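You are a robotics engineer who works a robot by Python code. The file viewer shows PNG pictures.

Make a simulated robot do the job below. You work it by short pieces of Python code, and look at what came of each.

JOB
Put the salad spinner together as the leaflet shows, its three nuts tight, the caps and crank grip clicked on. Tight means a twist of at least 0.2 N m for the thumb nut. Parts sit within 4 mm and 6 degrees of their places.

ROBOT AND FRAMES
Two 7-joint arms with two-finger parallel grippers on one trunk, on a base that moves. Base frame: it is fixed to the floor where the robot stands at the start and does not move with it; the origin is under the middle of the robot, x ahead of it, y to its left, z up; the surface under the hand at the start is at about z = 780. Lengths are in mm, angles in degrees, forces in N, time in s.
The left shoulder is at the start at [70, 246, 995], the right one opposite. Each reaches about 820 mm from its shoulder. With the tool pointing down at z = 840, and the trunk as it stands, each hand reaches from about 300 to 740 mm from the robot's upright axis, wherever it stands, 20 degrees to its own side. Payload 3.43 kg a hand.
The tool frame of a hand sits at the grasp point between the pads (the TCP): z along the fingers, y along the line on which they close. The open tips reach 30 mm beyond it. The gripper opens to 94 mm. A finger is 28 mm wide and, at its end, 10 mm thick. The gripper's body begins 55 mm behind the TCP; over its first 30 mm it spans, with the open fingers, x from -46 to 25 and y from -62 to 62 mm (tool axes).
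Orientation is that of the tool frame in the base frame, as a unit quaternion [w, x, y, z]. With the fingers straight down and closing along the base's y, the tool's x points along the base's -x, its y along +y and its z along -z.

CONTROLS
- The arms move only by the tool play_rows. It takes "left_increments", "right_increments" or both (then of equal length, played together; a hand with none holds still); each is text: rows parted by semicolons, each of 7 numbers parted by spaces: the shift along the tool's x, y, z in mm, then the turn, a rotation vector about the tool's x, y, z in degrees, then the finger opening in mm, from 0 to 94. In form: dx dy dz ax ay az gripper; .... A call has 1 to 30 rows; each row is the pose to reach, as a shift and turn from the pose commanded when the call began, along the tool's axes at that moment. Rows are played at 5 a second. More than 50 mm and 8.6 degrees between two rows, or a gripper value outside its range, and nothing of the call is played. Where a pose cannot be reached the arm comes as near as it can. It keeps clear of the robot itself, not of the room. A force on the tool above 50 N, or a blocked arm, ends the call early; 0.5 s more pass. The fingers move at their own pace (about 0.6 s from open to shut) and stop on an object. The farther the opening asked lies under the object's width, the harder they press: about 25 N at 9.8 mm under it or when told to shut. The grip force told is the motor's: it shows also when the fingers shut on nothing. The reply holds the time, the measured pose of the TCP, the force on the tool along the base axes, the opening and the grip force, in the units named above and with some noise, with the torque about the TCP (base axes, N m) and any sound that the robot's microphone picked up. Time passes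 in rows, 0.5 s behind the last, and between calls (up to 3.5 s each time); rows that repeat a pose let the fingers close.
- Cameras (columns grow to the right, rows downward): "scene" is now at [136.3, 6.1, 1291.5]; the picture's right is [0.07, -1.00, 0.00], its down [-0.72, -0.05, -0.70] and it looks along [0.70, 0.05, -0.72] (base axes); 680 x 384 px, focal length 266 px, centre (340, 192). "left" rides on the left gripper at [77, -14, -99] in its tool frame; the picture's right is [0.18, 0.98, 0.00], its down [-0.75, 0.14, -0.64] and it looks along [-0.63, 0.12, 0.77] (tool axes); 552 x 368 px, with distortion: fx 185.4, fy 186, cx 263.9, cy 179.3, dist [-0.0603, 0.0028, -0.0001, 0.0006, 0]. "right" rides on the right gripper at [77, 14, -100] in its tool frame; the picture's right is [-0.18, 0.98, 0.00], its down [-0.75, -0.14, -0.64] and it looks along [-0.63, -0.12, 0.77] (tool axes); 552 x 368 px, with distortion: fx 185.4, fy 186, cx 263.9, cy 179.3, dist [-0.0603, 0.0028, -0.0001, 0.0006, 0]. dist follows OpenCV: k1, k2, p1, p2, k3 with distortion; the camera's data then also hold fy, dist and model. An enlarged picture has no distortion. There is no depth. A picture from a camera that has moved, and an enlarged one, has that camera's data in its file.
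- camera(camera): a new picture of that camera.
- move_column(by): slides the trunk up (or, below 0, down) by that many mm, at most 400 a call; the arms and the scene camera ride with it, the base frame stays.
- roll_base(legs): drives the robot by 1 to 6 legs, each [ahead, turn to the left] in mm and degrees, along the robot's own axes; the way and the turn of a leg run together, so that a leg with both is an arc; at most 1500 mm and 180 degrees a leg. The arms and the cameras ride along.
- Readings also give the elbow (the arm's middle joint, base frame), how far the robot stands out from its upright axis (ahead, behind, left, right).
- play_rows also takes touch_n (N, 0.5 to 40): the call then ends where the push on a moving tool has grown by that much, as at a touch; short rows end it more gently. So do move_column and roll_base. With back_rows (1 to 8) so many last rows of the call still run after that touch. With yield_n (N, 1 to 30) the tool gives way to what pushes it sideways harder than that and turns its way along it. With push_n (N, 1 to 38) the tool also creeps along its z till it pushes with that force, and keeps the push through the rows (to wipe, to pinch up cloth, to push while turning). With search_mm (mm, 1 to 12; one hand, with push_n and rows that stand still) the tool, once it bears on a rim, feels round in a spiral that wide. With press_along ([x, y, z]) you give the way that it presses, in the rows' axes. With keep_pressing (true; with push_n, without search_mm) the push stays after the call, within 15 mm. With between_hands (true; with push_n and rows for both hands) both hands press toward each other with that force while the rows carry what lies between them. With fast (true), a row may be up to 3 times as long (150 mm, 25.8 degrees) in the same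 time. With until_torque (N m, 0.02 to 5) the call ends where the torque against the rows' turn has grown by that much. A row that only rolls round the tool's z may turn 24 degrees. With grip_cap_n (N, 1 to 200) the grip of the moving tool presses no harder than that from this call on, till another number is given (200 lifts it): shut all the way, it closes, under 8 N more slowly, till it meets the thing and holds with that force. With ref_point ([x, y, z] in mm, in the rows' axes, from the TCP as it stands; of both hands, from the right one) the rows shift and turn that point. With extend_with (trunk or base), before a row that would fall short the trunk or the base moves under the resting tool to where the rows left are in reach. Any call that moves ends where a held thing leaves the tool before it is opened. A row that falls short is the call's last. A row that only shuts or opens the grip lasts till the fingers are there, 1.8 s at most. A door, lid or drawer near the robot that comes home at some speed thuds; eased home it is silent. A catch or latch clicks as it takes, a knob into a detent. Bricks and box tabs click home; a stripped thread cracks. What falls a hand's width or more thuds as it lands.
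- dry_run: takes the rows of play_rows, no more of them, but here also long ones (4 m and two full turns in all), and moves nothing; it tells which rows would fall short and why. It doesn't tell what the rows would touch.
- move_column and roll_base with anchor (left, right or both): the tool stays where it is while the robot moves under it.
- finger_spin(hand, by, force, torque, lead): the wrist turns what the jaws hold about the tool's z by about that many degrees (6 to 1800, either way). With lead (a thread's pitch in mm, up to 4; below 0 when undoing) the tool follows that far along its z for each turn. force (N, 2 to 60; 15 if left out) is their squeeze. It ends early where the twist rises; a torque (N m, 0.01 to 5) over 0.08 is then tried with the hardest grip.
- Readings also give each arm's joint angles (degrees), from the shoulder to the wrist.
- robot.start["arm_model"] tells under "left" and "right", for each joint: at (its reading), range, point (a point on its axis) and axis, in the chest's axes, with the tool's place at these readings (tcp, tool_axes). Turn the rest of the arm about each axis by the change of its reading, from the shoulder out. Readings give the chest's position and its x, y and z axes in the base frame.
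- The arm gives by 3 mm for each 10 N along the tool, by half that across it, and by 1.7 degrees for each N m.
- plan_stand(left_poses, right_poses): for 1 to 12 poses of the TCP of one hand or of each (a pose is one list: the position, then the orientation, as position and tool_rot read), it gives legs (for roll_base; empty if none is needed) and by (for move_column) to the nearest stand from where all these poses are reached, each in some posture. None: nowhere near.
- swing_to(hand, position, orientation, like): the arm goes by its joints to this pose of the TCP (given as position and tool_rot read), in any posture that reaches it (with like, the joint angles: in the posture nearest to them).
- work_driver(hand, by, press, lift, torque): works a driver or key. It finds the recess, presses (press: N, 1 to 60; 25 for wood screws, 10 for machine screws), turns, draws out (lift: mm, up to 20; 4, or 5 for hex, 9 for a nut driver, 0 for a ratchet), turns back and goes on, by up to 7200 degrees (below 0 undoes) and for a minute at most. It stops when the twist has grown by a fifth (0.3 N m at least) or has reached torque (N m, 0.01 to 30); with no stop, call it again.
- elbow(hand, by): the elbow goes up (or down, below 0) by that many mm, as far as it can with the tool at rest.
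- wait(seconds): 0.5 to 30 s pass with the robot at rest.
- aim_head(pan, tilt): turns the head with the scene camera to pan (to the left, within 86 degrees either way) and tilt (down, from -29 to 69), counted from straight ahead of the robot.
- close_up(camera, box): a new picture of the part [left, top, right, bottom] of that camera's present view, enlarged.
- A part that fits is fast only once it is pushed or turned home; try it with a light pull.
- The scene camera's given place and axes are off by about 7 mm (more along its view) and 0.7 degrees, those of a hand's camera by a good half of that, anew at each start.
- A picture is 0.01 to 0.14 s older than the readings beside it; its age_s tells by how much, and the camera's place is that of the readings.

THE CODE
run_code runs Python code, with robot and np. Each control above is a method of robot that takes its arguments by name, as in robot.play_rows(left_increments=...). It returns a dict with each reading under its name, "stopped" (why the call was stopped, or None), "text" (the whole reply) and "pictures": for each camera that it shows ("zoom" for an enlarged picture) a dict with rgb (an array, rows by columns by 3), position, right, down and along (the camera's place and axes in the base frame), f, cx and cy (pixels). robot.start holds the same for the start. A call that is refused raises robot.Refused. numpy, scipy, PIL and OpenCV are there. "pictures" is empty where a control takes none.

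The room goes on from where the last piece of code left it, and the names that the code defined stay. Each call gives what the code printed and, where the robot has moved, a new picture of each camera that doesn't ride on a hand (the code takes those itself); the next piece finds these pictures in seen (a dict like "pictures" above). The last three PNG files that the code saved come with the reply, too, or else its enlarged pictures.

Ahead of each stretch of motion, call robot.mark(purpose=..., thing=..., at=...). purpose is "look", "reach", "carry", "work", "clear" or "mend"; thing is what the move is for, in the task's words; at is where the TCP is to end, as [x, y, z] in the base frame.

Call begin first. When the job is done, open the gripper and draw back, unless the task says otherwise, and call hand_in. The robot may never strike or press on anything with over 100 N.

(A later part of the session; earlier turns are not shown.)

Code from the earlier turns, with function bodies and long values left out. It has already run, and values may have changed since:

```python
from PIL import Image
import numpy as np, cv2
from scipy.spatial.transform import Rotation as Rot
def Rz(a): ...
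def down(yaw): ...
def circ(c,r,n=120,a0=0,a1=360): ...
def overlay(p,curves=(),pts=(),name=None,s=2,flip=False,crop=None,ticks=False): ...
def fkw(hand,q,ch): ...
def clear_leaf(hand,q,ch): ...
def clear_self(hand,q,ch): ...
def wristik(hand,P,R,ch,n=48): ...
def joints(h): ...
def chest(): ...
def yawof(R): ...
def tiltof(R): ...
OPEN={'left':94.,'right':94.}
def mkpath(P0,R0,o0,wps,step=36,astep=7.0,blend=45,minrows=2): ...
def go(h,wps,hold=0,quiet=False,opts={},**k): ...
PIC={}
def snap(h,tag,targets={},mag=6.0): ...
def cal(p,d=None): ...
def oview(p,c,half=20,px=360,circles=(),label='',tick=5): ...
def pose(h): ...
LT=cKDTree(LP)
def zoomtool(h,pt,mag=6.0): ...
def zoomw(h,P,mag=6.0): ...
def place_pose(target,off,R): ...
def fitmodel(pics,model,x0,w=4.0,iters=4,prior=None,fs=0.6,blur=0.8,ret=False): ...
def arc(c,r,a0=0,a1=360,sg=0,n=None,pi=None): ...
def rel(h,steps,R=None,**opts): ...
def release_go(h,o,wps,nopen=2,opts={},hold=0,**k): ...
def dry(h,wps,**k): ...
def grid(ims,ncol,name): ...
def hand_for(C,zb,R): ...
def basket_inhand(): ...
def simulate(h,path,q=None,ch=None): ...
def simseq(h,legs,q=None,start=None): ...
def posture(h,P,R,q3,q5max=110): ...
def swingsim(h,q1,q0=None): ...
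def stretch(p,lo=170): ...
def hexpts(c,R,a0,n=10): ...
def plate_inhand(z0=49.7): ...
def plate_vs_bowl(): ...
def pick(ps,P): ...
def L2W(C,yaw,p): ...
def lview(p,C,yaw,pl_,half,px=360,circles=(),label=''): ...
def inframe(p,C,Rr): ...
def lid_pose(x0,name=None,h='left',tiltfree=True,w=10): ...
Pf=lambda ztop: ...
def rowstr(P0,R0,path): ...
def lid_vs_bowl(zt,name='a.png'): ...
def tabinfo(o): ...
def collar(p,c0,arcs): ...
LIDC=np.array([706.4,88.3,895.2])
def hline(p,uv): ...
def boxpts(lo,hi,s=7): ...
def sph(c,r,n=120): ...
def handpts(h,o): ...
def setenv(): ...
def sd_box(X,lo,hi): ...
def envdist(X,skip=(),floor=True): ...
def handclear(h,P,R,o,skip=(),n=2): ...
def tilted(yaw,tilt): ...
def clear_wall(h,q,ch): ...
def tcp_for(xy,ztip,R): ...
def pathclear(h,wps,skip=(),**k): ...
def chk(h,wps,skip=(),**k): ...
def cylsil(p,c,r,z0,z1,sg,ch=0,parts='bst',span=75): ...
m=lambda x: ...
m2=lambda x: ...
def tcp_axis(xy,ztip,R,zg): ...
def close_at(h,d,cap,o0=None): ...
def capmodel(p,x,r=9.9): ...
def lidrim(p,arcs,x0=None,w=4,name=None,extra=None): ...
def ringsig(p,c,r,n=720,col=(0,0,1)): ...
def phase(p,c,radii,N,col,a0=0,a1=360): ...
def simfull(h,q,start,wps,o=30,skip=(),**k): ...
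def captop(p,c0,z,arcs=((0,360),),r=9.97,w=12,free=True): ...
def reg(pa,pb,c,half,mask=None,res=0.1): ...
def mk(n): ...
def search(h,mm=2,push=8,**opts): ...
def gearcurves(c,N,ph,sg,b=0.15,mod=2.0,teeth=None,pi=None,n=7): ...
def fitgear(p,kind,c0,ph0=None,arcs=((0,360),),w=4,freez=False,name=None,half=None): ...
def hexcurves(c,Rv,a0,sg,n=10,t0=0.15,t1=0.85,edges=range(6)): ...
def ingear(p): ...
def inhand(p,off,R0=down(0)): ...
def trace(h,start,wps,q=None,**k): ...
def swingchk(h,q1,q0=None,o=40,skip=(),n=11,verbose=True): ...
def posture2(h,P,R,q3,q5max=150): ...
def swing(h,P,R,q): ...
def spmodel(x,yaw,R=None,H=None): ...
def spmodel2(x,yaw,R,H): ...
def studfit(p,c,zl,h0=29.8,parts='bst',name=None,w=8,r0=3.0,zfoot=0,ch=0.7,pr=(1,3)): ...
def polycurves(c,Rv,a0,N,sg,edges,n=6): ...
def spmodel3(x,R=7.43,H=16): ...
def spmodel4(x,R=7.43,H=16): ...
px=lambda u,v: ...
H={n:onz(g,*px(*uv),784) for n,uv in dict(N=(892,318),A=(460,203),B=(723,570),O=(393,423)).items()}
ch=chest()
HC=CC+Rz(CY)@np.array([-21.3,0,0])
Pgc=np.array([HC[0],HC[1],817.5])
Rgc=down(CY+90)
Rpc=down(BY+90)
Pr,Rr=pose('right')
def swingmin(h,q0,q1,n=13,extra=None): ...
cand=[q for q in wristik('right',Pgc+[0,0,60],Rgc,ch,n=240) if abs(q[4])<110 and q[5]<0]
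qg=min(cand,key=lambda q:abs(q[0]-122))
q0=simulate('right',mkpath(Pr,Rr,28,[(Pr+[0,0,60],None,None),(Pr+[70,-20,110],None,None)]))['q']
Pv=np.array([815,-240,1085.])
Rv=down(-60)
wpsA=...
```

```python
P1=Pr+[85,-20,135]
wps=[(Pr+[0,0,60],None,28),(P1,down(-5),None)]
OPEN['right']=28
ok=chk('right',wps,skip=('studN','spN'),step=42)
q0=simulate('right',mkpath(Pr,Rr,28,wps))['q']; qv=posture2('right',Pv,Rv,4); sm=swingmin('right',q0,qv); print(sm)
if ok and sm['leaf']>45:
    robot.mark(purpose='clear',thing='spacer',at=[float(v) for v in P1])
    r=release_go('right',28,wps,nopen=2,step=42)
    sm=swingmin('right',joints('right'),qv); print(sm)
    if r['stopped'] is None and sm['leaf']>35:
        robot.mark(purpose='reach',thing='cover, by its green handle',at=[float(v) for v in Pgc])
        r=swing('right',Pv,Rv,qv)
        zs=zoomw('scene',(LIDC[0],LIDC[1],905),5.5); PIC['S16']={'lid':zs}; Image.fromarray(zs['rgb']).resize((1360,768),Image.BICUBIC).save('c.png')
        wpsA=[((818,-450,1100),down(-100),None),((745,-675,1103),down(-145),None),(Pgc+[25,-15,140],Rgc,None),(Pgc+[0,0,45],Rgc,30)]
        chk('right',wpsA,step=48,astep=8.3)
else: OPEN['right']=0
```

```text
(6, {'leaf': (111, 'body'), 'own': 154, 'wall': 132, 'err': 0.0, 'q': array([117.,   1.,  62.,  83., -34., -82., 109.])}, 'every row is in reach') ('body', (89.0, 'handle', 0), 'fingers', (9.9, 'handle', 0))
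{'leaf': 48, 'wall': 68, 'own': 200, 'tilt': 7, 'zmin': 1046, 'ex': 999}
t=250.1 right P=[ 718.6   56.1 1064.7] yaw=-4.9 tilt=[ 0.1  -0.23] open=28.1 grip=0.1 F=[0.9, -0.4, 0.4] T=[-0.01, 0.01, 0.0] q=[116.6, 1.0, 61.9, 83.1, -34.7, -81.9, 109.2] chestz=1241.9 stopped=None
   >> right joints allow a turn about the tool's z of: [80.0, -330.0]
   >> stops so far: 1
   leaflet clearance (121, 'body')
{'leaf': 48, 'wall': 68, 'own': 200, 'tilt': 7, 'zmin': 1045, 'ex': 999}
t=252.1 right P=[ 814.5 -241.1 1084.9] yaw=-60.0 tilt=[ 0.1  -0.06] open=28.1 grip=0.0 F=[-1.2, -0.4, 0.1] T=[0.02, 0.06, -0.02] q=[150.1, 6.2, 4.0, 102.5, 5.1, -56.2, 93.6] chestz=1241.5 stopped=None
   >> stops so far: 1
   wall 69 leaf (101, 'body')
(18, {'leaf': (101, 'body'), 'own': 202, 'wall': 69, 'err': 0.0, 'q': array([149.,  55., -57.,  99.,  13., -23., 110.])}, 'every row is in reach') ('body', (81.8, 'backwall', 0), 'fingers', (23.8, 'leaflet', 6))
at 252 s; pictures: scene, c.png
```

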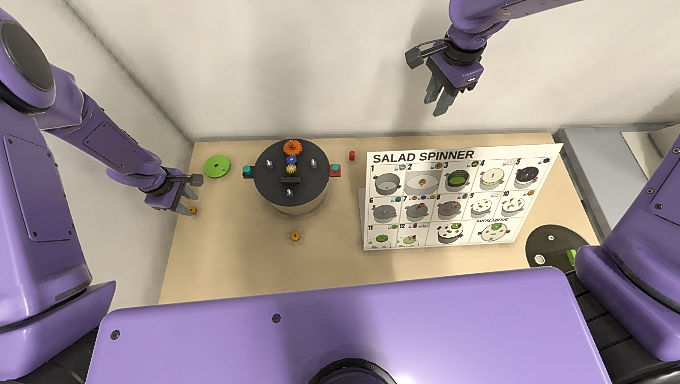

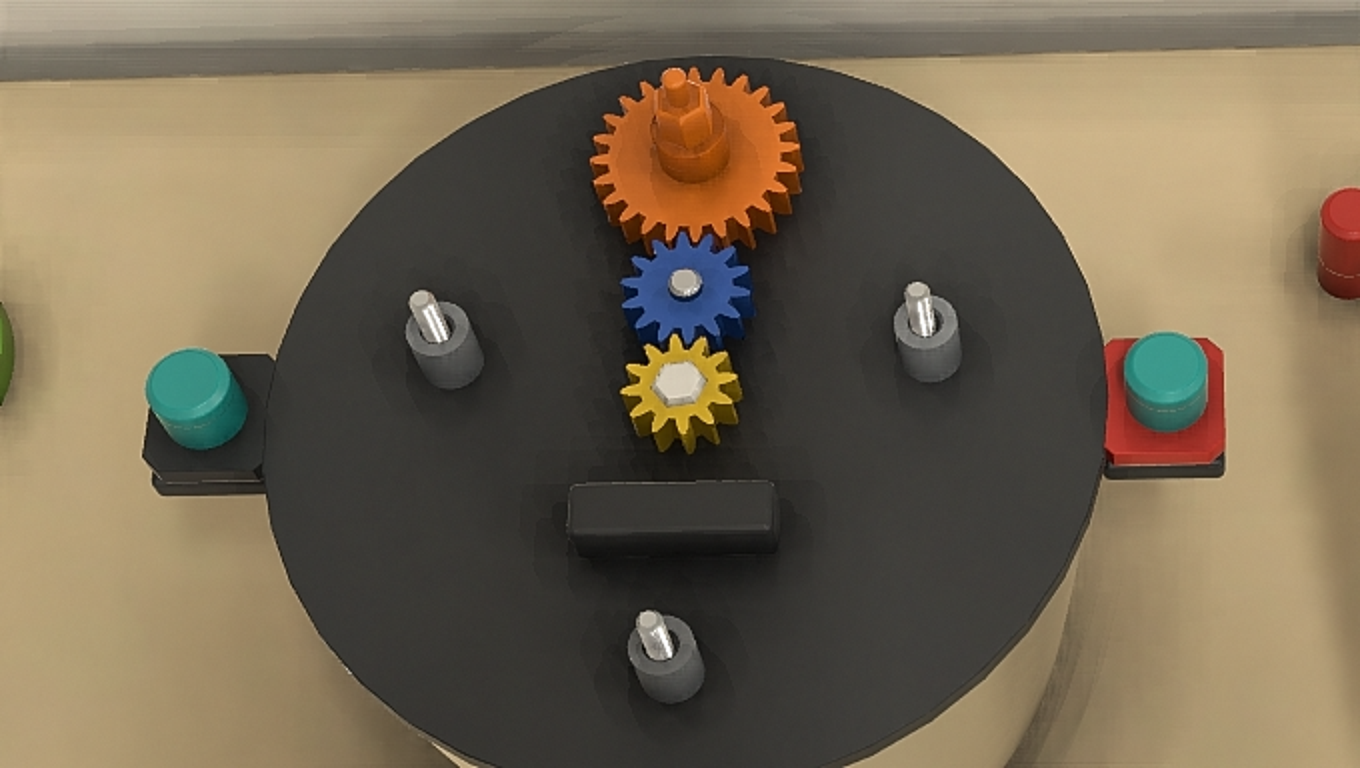

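```python
r=go('right',wpsA,hold=1,step=48,astep=8.3)
d=snap('right','R27'); Image.fromarray(d['base']['rgb']).resize((1104,736),Image.BICUBIC).save('a.png')
for n in H: d[n]=zoomw('right',H[n],6)
d['handle']=zoomw('right',(HC[0],HC[1],795),4)
Image.fromarray(d['handle']['rgb']).resize((1104,736),Image.BICUBIC).save('b.png')
Image.fromarray(np.hstack([oview(cal(d[n]),H[n],15,330,label=n) for n in H])).save('c.png'); print(pose('right')[0])
```

```text
t=256.2 right P=[ 580.  -687.8  862.8] yaw=-171.7 tilt=[-0.01  0.11] open=30.1 grip=0.0 F=[-0.1, 0.5, -1.2] T=[-0.02, -0.02, -0.02] q=[148.5, 55.3, -57.2, 99.1, 15.9, -23.6, 107.9] chestz=1241.6 stopped=None
   >> right joints allow a turn about the tool's z of: [90.0, -310.0]
   >> stops so far: 1
   leaflet clearance (129, 'body')
[ 578.48 -687.95  861.83]
at 256 s; pictures: scene, a.png, b.png, c.png
```

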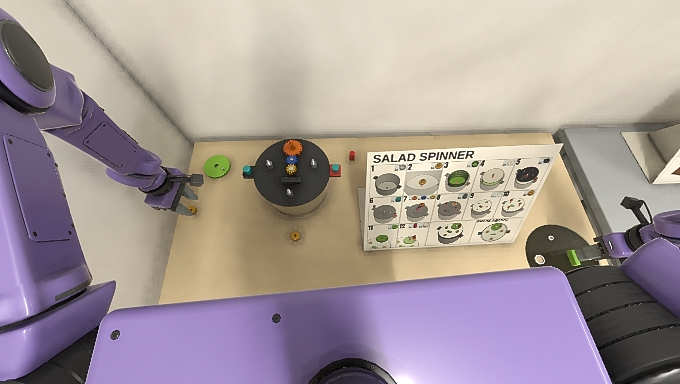

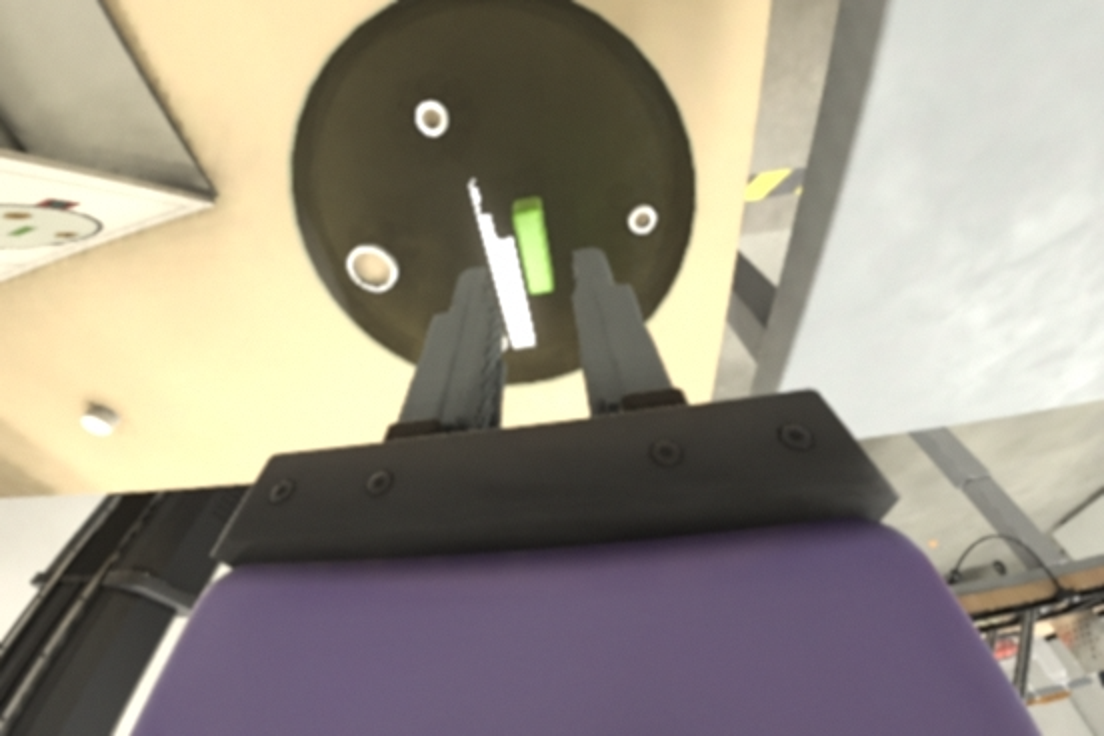

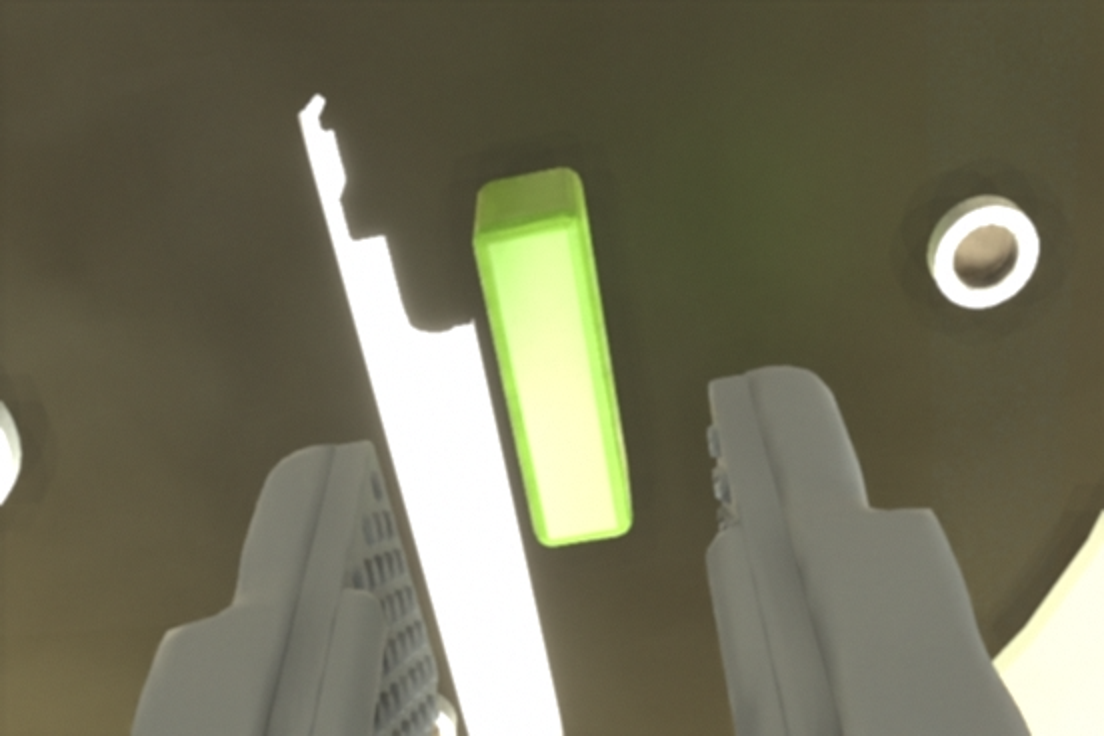

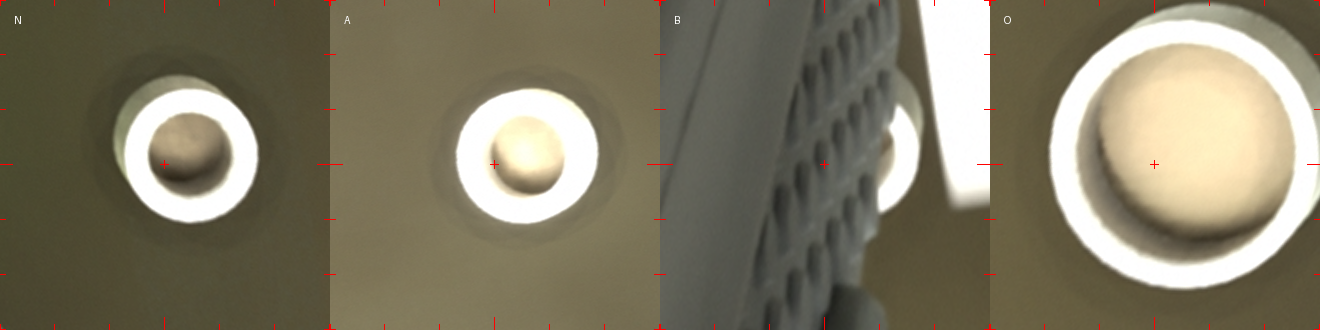

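```python
HOLE={'N':(-71.6,0,3.78,6.05),'A':(12.45,-58.1,3.78,6.05),'B':(12.45,58.1,3.78,6.05),'O':(65.2,0,10.0,12.15)}
H2={}
for n in 'NAO':
    g=cal(d[n]); c=H[n]+[0.7,-2.6,0]; a=np.degrees(np.arctan2(g['position'][1]-c[1],g['position'][0]-c[0]))
    m=lambda x:[arc((x[0],x[1],784),x[2],0,359,1),arc((x[0],x[1],784),x[3],0,359,-1)]
    x=fitmodel(g,m,[c[0],c[1],HOLE[n][2],HOLE[n][3]],w=8,iters=5); H2[n]=np.array([x[0],x[1],784])
ax=H2['O']-H2['N']; CY2=np.degrees(np.arctan2(ax[1],ax[0])); CC2=H2['O']-Rz(CY2)@np.array([65.2,0,0]); print(CY2,CC2,[(Rz(CY2).T@(H2[n]-CC2)).round(2) for n in H2])
g=inframe(cal(d['handle']),CC2,Rz(CY2))
def line(a,b,nrm,sg,n=14): 
    P=np.linspace(a,b,n); return (P,np.tile(nrm,(n,1)).astype(float),sg)
gs=(0,-1,0.5)
def hm(x):
    cx,cy,w,L,h=x
    return [line((cx-w/2,cy-15,h-.8),(cx-w/2,cy+15,h-.8),(-1,0,0),gs),line((cx+w/2,cy-15,h-.8),(cx+w/2,cy+15,h-.8),(1,0,0),gs),line((cx-3,cy+L/2,h-.6),(cx+3,cy+L/2,h-.6),(0,1,0),gs),line((cx-3,cy-L/2,0),(cx+3,cy-L/2,0),(0,-1,0),gs)]
xh_=fitmodel(g,hm,[-21.3,0,11,40,16],w=12,iters=6,prior=[9,9,9,9,0.01]); overlay(g,[c[0] for c in hm(xh_)],name='a.png')
```

```text
fit [ 587.32 -738.87    3.8     6.09] sd [0.02 0.02 0.02 0.02] rms px 0.26 ok 178/178
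  fit [ 632.48 -648.49    3.42    6.37] sd [0.04 0.03 0.03 0.03] rms px 0.67 ok 138/178
  fit [ 567.94 -604.2     9.93   12.24] sd [0.03 0.03 0.03 0.03] rms px 0.33 ok 174/178
98.18882044825884 [ 577.23 -668.73  784.  ] [array([-70.87,   0.  ,   0.  ]), array([ 12.16, -57.57,   0.  ]), array([65.2,  0. ,  0. ])]
  fit [-19.3    0.59  12.51  40.    16.  ] sd [0.05 0.05 0.09 0.1  0.01] rms px 0.17 ok 56/56
at 256 s; pictures: a.png
```

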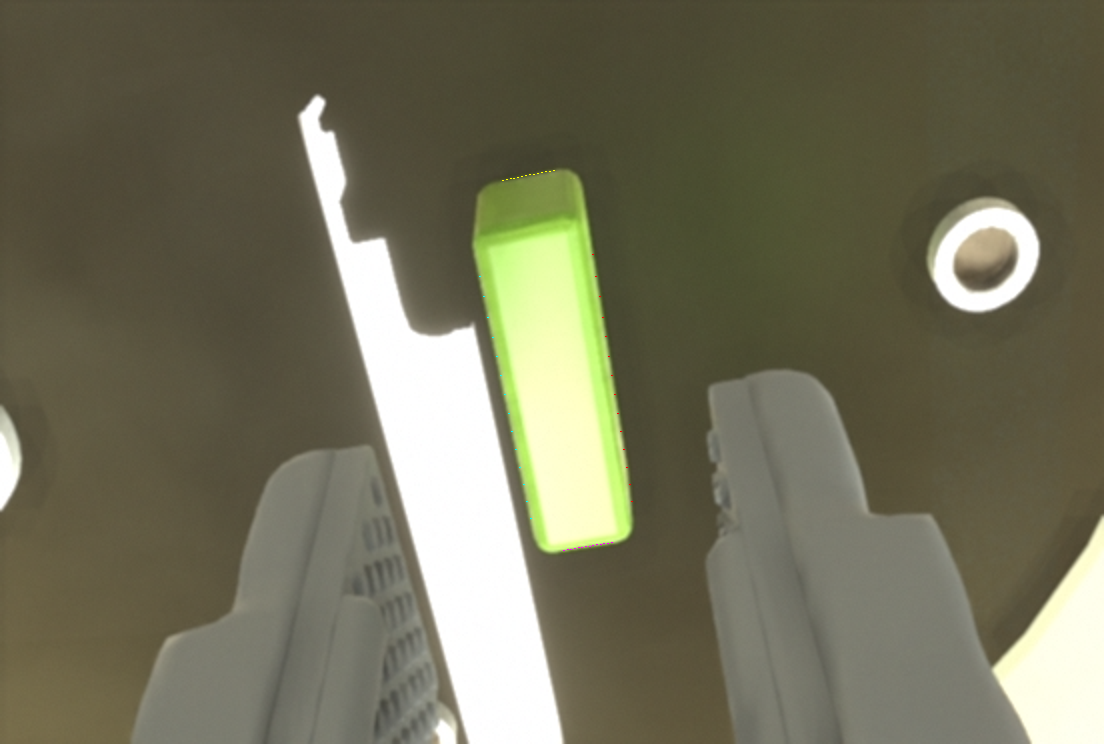

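```python
hc=CC2+Rz(CY2)@np.array([-19.3,0.5,0]); Rgc=down(CY2+90); Pgc=np.array([hc[0],hc[1],816.5]); print(Pgc)
wps=[(Pgc+[0,0,18],Rgc,24),(Pgc,Rgc,22)]
if chk('right',wps,step=16):
    go('right',wps,hold=1,step=16)
    d=snap('right','R28')
    def coverfit(pics,x0,names,w=8,sp=1.0,prior=None):
        """x: centre, z of ring tops, yaw"""
        def m(x):
            out=[]
            for i,n in enumerate(names):
                c=np.array([x[0],x[1],x[2]])+Rz(x[3])@np.array([HOLE[n][0],HOLE[n][1],0])
                out+=[arc(c,HOLE[n][2]+x[4],0,359,1,n=40,pi=i),arc(c,HOLE[n][3]-x[4],0,359,-1,n=40,pi=i)]
            return out
        return fitmodel(pics,m,[*x0,0],w=w,iters=6,prior=prior or [99,99,99,99,0.2])
    for n in 'NAO': d[n]=zoomw('right',H2[n],6)
    xc=coverfit([cal(d[n]) for n in 'NAO'],[CC2[0],CC2[1],783.5,CY2],'NAO',w=14)
    Pr,Rr=pose('right'); hc=xc[:3]+Rz(xc[3])@np.array([-19.6,0,0]); t=Rr.T@(hc-Pr); print(Pr,t,yawof(Rr)+270-xc[3])
    Image.fromarray(d['base']['rgb']).resize((1104,736),Image.BICUBIC).save('a.png')
```

```text
[ 579.48 -687.91  816.5 ]
(5, {'leaf': (111, 'body'), 'own': 347, 'wall': 324, 'err': 0.0, 'q': array([139.,  62., -48.,  93.,  13., -20., 109.])}, 'every row is in reach') ('body', (90.5, 'table', 4), 'fingers', (122.2, 'leaflet', 4))
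t=258.0 right P=[ 578.9 -687.6  818. ] yaw=-171.9 tilt=[-0.23 -0.02] open=21.9 grip=0.0 F=[0.1, -0.2, -0.4] T=[-0.03, 0.01, 0.0] q=[139.6, 62.0, -48.8, 93.5, 13.8, -20.6, 108.5] chestz=1241.6 stopped=None
   >> right joints allow a turn about the tool's z of: [90.0, -320.0]
   >> stops so far: 1
   leaflet clearance (112, 'body')
  fit [ 578.64 -668.75  784.18   98.19    0.  ] sd [0.02 0.02 0.04 0.02 0.01] rms px 0.51 ok 181/240
[ 580.89 -688.01  818.09] [ 0.58  0.31 33.91] 0.025916905695851256
at 258 s; pictures: scene, a.png
```

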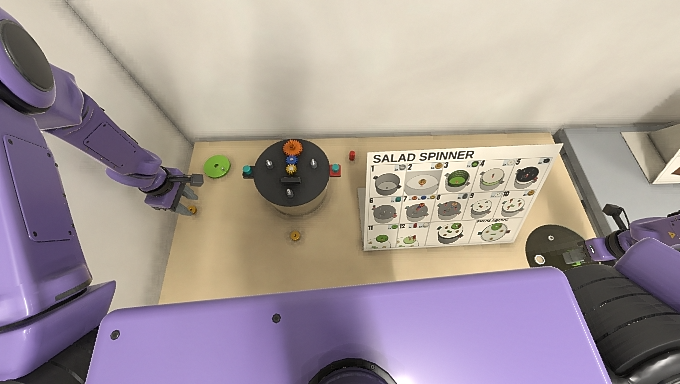

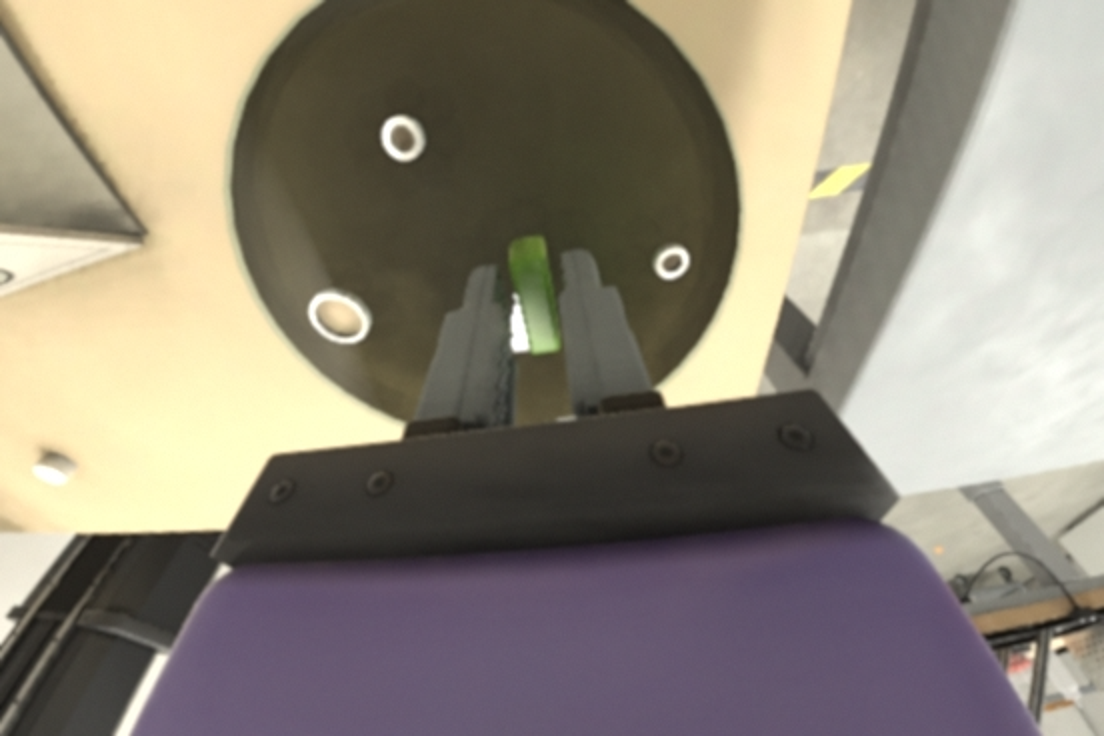

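```python
close_at('right',Rr@np.array([0.3,0.3,0.8]),28)
d=snap('right','R29')
for n in 'NAO': d[n]=zoomw('right',H2[n]+[1.4,0,0],6)
Rg=down(90)   # hand in the cover's frame
cv_t=Rg.T@np.array([19.6,0,-33.1])
xc=coverfit([inhand(d[n],cv_t,Rg) for n in 'NAO'],[0,0,0,0],'NAO',w=12)
cv_t=cv_t+Rg.T@xc[:3]; print(cv_t)
for n in 'NAO': d[n+'t']=zoomtool('right',cv_t+Rg.T@np.array([*HOLE[n][:2],0]),6)
cov=np.concatenate([circ((0,0,z),r_,int(r_*0.8)+1) for z in (0,-4.5) for r_ in (100,75,50,25)])@Rg+cv_t
def covclear(start,wps,**k):
    path=mkpath(start[0],start[1],0,wps,**{**k,'step':10,'astep':3}); 
    v=[(envdist(cov@R.T+P,('table',))[0],P.round()) for P,R,o in path]; return min(v,key=lambda a:a[0][0])
Pr,Rr=pose('right'); y0=yawof(Rr)
Ppc=place_pose(LIDC+[0,0,20+48],cv_t,Rpc); print(Ppc)
wps1=[(Pr+[0,0,40],None,None),(Pr+[20,-25,180],down(y0+12),None),((680,-690,1120),down(y0+50),None),((790,-520,1125),down(y0+105),None),((815,-330,1125),down(y0+150),None)]
wps2=[((790,-100,1120),down(y0+205),None),((710,70,1080),down(y0+255),None),(Ppc,Rpc,None)]
q_=trace('right',(Pr,Rr),wps1+wps2,step=48,astep=10); print(covclear((Pr,Rr),wps1+wps2))
```

```text
t=258.9 right P=[ 579.5 -687.8  817.6] yaw=-171.9 tilt=[-0.23 -0.02] open=11.4 grip=25.0 F=[0.1, 0.5, -0.8] T=[0.11, 0.06, 0.0] q=[139.4, 61.9, -48.6, 93.4, 13.8, -20.7, 108.6] chestz=1241.6 stopped=None
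   >> left_mean force: [-0.23, -0.21, -0.15]
   >> right_mean force: [-0.52, -0.38, 0.31]
   >> right joints allow a turn about the tool's z of: [90.0, -320.0]
   >> stops so far: 1
  fit [-0.03 -0.57 -0.95 -0.05 -0.02] sd [0.02 0.02 0.04 0.02 0.01] rms px 0.58 ok 209/240
[  0.57 -19.57  34.05]
[686.92  86.33 997.25]
    [ 581. -688.  839.] [143.  59. -53.  96.  15. -22. 108.] 351 (118, 'body') 323 0.0
    [ 584. -692.  879.] [149.  53. -58.  99.  17. -26. 107.] 343 (134, 'body') 320 0.0
    [ 591. -700.  925.] [154.  47. -62. 101.  18. -32. 106.] 334 (150, 'cam') 314 0.0
    [ 598. -707.  971.] [158.  41. -65. 101.  18. -39. 105.] 323 (161, 'cam') 308 0.0
    [ 612. -709. 1011.] [161.  37. -66. 101.  18. -45. 104.] 315 (161, 'cam') 295 0.0
    [ 630. -704. 1043.] [163.  33. -64.  99.  16. -51. 100.] 308 (157, 'cam') 279 0.0
    [ 651. -698. 1075.] [165.  31. -62.  98.  14. -56.  97.] 304 (160, 'cam') 263 0.0
    [ 671. -690. 1103.] [167.  29. -59.  96.  13. -62.  94.] 301 (167, 'cam') 248 0.0
    [ 691. -671. 1118.] [168.  28. -55.  96.  11. -64.  90.] 295 (166, 'cam') 235 0.0
    [ 711. -643. 1121.] [168.  27. -50.  97.   9. -64.  86.] 287 (156, 'cam') 223 0.0
    [ 730. -612. 1122.] [168.  26. -45.  99.   7. -64.  82.] 280 (151, 'cam') 208 0.0
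    [ 750. -582. 1123.] [167.  25. -39.  99.   5. -64.  78.] 274 (137, 'body') 182 0.0
    [ 769. -552. 1124.] [165.  25. -34.  99.   3. -64.  74.] 269 (129, 'body') 157 0.0
    [ 785. -520. 1125.] [164.  25. -29. 100.   2. -65.  70.] 263 (125, 'body') 137 0.0
    [ 795. -480. 1125.] [163.  24. -23. 101.   0. -64.  67.] 253 (125, 'body') 123 0.0
    [ 801. -439. 1125.] [163.  23. -17. 103.  -1. -64.  64.] 243 (127, 'body') 113 0.0
    [ 806. -397. 1125.] [162.  22. -11. 104.  -3. -64.  60.] 234 (131, 'body') 105 0.0
    [ 811. -356. 1125.] [160.  21.  -5. 104.  -4. -64.  57.] 227 (135, 'body') 98 0.0
    [ 812. -315. 1125.] [158.  19.   1. 104.  -5. -65.  54.] 220 (140, 'body') 93 0.0
    [ 809. -274. 1124.] [156.  18.   7. 104.  -6. -65.  50.] 212 (143, 'body') 91 0.0
    [ 804. -233. 1123.] [154.  16.  13. 103.  -7. -65.  47.] 206 (145, 'body') 89 0.0
    [ 800. -192. 1122.] [151.  14.  19. 102.  -8. -66.  43.] 202 (146, 'body') 88 0.0
    [ 795. -151. 1121.] [148.  12.  24.  99.  -8. -67.  39.] 199 (143, 'body') 86 0.0
    [ 789. -110. 1119.] [145.   9.  29.  96.  -9. -69.  35.] 198 (138, 'body') 87 0.0
    [ 777.  -75. 1114.] [142.   6.  34.  94. -10. -69.  31.] 197 (134, 'body') 92 0.0
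    [ 762.  -41. 1106.] [139.   4.  38.  92. -12. -69.  26.] 195 (132, 'body') 98 0.0
    [ 747.   -8. 1098.] [136.   1.  42.  90. -13. -70.  21.] 196 (128, 'cam') 105 0.0
    [ 731.   26. 1090.] [133.  -3.  46.  87. -15. -71.  16.] 195 (127, 'cam') 113 0.0
    [ 716.   55. 1078.] [130.  -7.  49.  83. -17. -72.  11.] 195 (125, 'cam') 122 0.0
    [ 701.   76. 1046.] [125. -10.  50.  81. -21. -69.   5.] 196 (108, 'cam') 133 0.0
    [ 691.   83. 1013.] [122. -12.  49.  81. -25. -66.   1.] 198 (90, 'cam') 142 0.0
    [687.  86. 997.] [120. -13.  48.  81. -27. -64.  -1.] 199 (84, 'cam') 146 0.0
((11.4, 'leaflet'), array([ 743.,   -1., 1097.]))
at 259 s; pictures: scene, 1137_zoom.png, 1139_zoom.png, 1141_zoom.png
```

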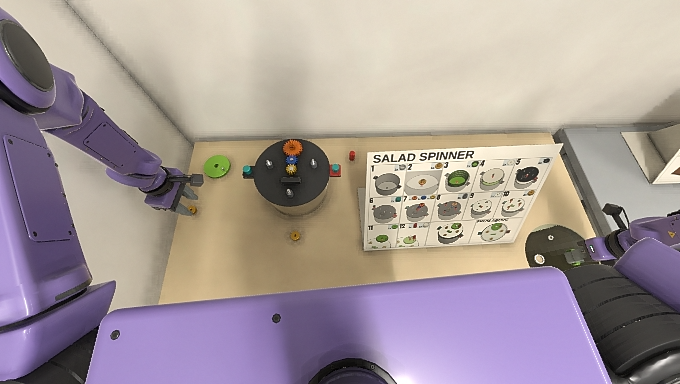

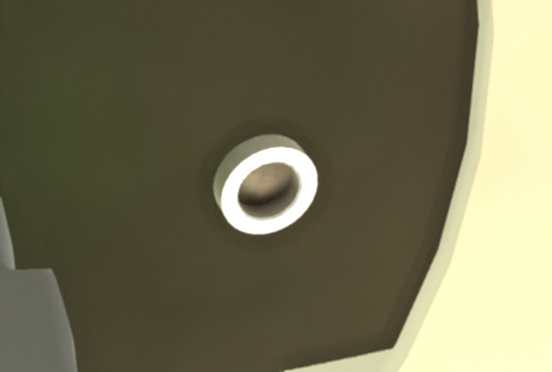

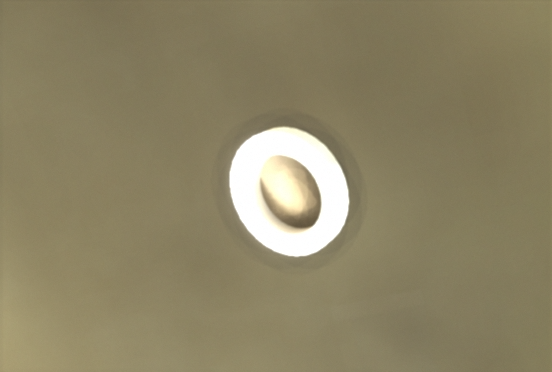

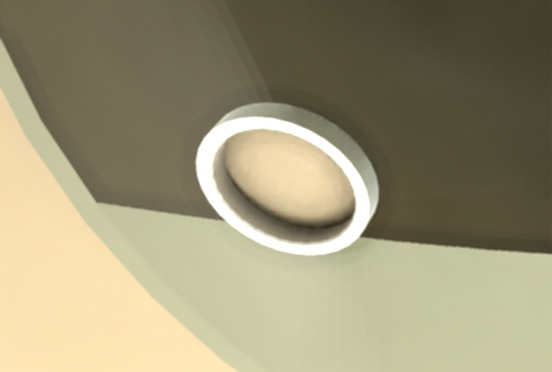

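```python
wps1=[(Pr+[0,0,40],None,None),(Pr+[25,-55,170],down(y0+10),None),((700,-750,1118),down(y0+45),None),((800,-560,1118),down(y0+100),None),((818,-350,1118),down(y0+145),None)]
wps2=[((795,-110,1120),down(y0+200),None),((720,80,1118),down(y0+250),None),(Ppc+[3,3,40],Rpc,None),(Ppc,Rpc,None)]
q_=trace('right',(Pr,Rr),wps1+wps2,step=48,astep=10); print(covclear((Pr,Rr),wps1+wps2))
chk('right',wps1,step=46,astep=8.3)
```

```text
[ 581. -688.  839.] [143.  59. -52.  96.  15. -22. 108.] 351 (118, 'body') 323 0.0
    [ 585. -697.  877.] [149.  53. -58.  98.  17. -27. 108.] 346 (137, 'body') 320 0.0
    [ 593. -714.  920.] [153.  49. -62.  97.  18. -34. 107.] 343 (163, 'body') 314 0.0
    [ 602. -732.  963.] [157.  45. -65.  95.  19. -42. 107.] 340 (182, 'cam') 307 0.0
    [ 619. -742. 1003.] [159.  42. -65.  92.  18. -49. 106.] 337 (190, 'cam') 292 0.0
    [ 644. -746. 1040.] [161.  40. -63.  88.  17. -56. 103.] 336 (190, 'cam') 271 0.0
    [ 670. -748. 1076.] [162.  39. -60.  83.  16. -64. 100.] 337 (198, 'cam') 250 0.0
    [ 695. -742. 1106.] [162.  38. -57.  79.  15. -70.  97.] 337 (205, 'cam') 231 0.0
    [ 715. -721. 1117.] [163.  37. -53.  80.  13. -71.  92.] 330 (193, 'cam') 217 0.0
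    [ 733. -688. 1118.] [163.  34. -49.  84.  10. -70.  88.] 318 (172, 'cam') 205 0.0
    [ 750. -654. 1118.] [163.  33. -44.  87.   8. -69.  83.] 308 (157, 'cam') 194 0.0
    [ 768. -620. 1118.] [163.  31. -39.  89.   5. -68.  79.] 299 (150, 'cam') 170 0.0
    [ 785. -587. 1118.] [162.  30. -34.  91.   3. -67.  75.] 291 (137, 'body') 146 0.0
    [ 798. -550. 1118.] [161.  29. -29.  93.   1. -67.  71.] 282 (125, 'body') 128 0.0
    [ 805. -505. 1118.] [161.  27. -24.  97.  -1. -66.  68.] 268 (119, 'body') 116 0.0
    [ 809. -460. 1118.] [161.  25. -18. 100.  -3. -65.  65.] 255 (121, 'body') 108 0.0
    [ 813. -414. 1118.] [160.  24. -12. 102.  -4. -64.  62.] 243 (125, 'body') 100 0.0
    [ 816. -368. 1118.] [159.  22.  -6. 103.  -5. -64.  59.] 234 (129, 'body') 94 0.0
    [ 815. -325. 1118.] [157.  21.   0. 103.  -6. -64.  56.] 224 (134, 'body') 92 0.0
    [ 811. -282. 1119.] [155.  19.   6. 104.  -7. -64.  53.] 216 (138, 'body') 89 0.0
    [ 807. -239. 1119.] [153.  17.  12. 103.  -8. -65.  49.] 209 (142, 'body') 87 0.0
    [ 803. -197. 1119.] [150.  15.  18. 101.  -8. -66.  46.] 204 (146, 'body') 85 0.0
    [ 799. -154. 1120.] [147.  12.  24.  98.  -9. -67.  42.] 202 (144, 'body') 83 0.0
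    [ 792. -112. 1120.] [144.   9.  29.  95.  -9. -69.  38.] 200 (141, 'body') 84 0.0
    [ 781.  -74. 1120.] [142.   7.  34.  93.  -9. -71.  34.] 198 (141, 'body') 89 0.0
    [ 766.  -37. 1119.] [140.   3.  39.  90. -10. -72.  29.] 197 (146, 'body') 94 0.0
    [ 752.   -0. 1119.] [137.  -0.  43.  87. -10. -74.  25.] 198 (150, 'cam') 100 0.0
    [ 737.   37. 1118.] [134.  -4.  47.  82. -11. -77.  20.] 198 (158, 'cam') 106 0.0
    [ 723.   67. 1111.] [131.  -8.  50.  78. -13. -78.  15.] 197 (160, 'cam') 114 0.0
    [ 707.   84. 1083.] [128. -10.  52.  78. -17. -76.   8.] 195 (143, 'cam') 126 0.0
    [ 694.   88. 1046.] [124. -11.  52.  80. -23. -71.   1.] 196 (115, 'cam') 138 0.0
    [ 688.   88. 1014.] [121. -12.  50.  81. -26. -67.  -0.] 198 (94, 'cam') 144 0.0
    [687.  86. 997.] [119. -13.  49.  81. -28. -65.  -0.] 200 (84, 'cam') 146 0.0
((20.8, 'orPin'), array([687.,  86., 997.]))
(22, {'leaf': (117, 'body'), 'own': 230, 'wall': 91, 'err': 0.0, 'q': array([158.,  22.,  -3., 102.,  -6., -64.,  58.])}, 'every row is in reach') ('body', (99.5, 'backwall', 21), 'fingers', (45.2, 'leaflet', 16))
at 259 s; pictures: scene
```

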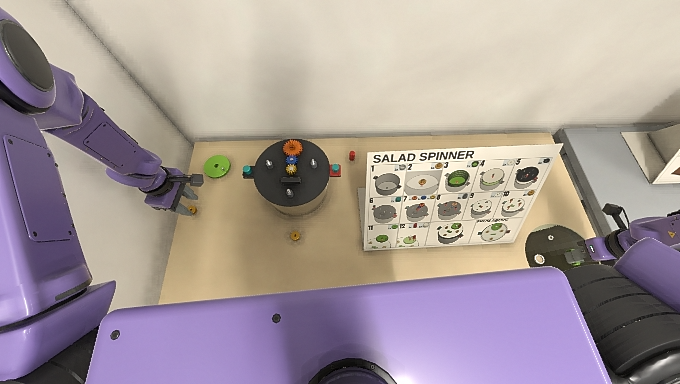

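```python
wps1=[(Pr+[0,0,35],None,None),(Pr+[25,-55,165],down(y0+32),None),((700,-745,1118),down(y0+78),None)]
print(covclear((Pr,Rr),wps1))
if chk('right',wps1,step=42,astep=8.3):
    robot.mark(purpose='carry',thing='cover',at=[float(v) for v in Ppc+[0,0,-48]])
    r=go('right',wps1,step=42,astep=8.3)
    d=snap('right','R30')
    for n in 'NAO': d[n]=zoomtool('right',cv_t+Rg.T@np.array([*HOLE[n][:2],0]),6)
    def coverfit6(pics,names,x0=(0,0,0,0,0,0),w=10,pr=(99,99,99,9,9,9)):
        def m(x):
            out=[]; Rt=Rot.from_rotvec(np.radians(x[3:6])).as_matrix()
            for i,n in enumerate(names):
                c=(HOLE[n][0],HOLE[n][1],0); a=np.degrees(np.arctan2(pics[i]['position'][1]-c[1],pics[i]['position'][0]-c[0]))
                for P,N,sg,pi in (arc(c,HOLE[n][2],0,359,1,n=40,pi=i),arc(c,HOLE[n][3],0,359,-1,n=40,pi=i)): out.append((P@Rt.T+x[:3],N@Rt.T,sg,pi))
            return out
        return fitmodel(pics,m,list(x0),w=w,iters=6,prior=list(pr))
    for pics in ([PIC['R29'][n+'t'] for n in 'NAO'],[d[n] for n in 'NAO']):
        xc=coverfit6([inhand(p,cv_t,Rg) for p in pics],'NAO')
    Image.fromarray(d['base']['rgb']).resize((1104,736),Image.BICUBIC).save('a.png')
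    Pr,Rr=pose('right')
    wps2=[((800,-560,1118),down(y0+118),None),((818,-350,1118),down(y0+157),None),((795,-110,1120),down(y0+202),None),((720,80,1118),down(y0+242),None),(Ppc+[3,3,40],down(y0+262),None),(Ppc,Rpc,None)]
    print(covclear((Pr,Rr),wps2)); chk('right',wps2,step=47,astep=8.3)
```

```text
((28.5, 'leaflet'), array([ 581., -688.,  822.]))
(12, {'leaf': (117, 'body'), 'own': 339, 'wall': 256, 'err': 0.0, 'q': array([169.,  42., -53.,  77.,   5., -74.,  71.])}, 'every row is in reach') ('body', (101.3, 'table', 0), 'fingers', (131.1, 'leaflet', 0))
t=261.8 right P=[ 699.1 -744.6 1114.8] yaw=-93.8 tilt=[ 0.15 -0.33] open=11.4 grip=24.9 F=[0.6, -0.3, -1.5] T=[0.02, -0.05, 0.0] q=[155.6, 34.3, -60.0, 77.7, 26.5, -72.1, 56.9] chestz=1240.6 stopped=None
   >> right joints allow a turn about the tool's z of: [130.0, -240.0]
   >> stops so far: 1
   leaflet clearance (197, 'cam')
  fit [-0.06 -0.01 -0.01 -0.5  -0.15 -0.13] sd [0.04 0.02 0.05 0.22 0.07 0.04] rms px 0.59 ok 200/240
  fit [-0.11  0.05  0.05 -0.81 -0.29 -0.19] sd [0.04 0.02 0.04 0.2  0.06 0.04] rms px 0.49 ok 198/240
((20.8, 'orPin'), array([687.,  86., 997.]))
(25, {'leaf': (84, 'cam'), 'own': 166, 'wall': 82, 'err': 0.0, 'q': array([129., -22.,  38.,  81.,  -8., -57., -15.])}, 'every row is in reach') ('body', (89.2, 'backwall', 14), 'fingers', (45.2, 'leaflet', 6))
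at 262 s; pictures: scene, a.png
```

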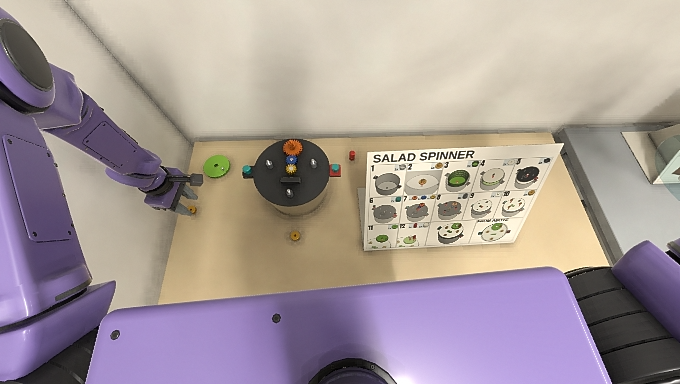

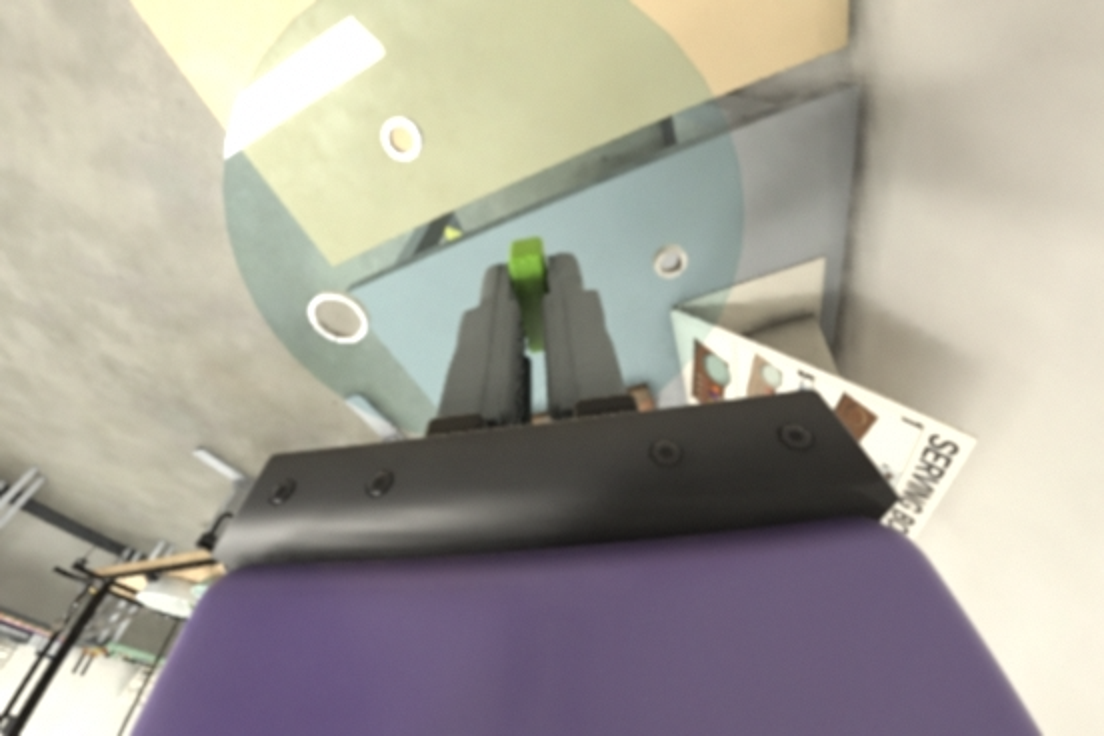

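```python
r=go('right',wps2,hold=1,step=47,astep=8.3)
d=snap('right','R31'); Image.fromarray(d['base']['rgb']).resize((1656,1104),Image.BICUBIC).save('a.png')
zs=zoomw('scene',(LIDC[0],LIDC[1],925),5); d['sc']=zs; Image.fromarray(zs['rgb']).resize((1360,768),Image.BICUBIC).save('b.png')
Pr,Rr=pose('right'); print(Pr+Rr@cv_t,yawof(Rr),tiltof(Rr))
```

```text
t=267.3 right P=[ 686.7   87.2 1001.6] yaw=97.5 tilt=[-0.18  0.31] open=11.4 grip=25.5 F=[-0.8, -0.5, -1.3] T=[-0.02, 0.01, 0.05] q=[123.2, -15.4, 45.7, 81.2, -21.4, -62.0, -4.8] chestz=1241.2 stopped=None
   >> right joints allow a turn about the tool's z of: [20.0, -200.0]
   >> stops so far: 1
   leaflet clearance (86, 'cam')
[705.45  90.1  968.08] 97.51804728362679 [-0.26  0.25]
at 267 s; pictures: scene, a.png, b.png
```

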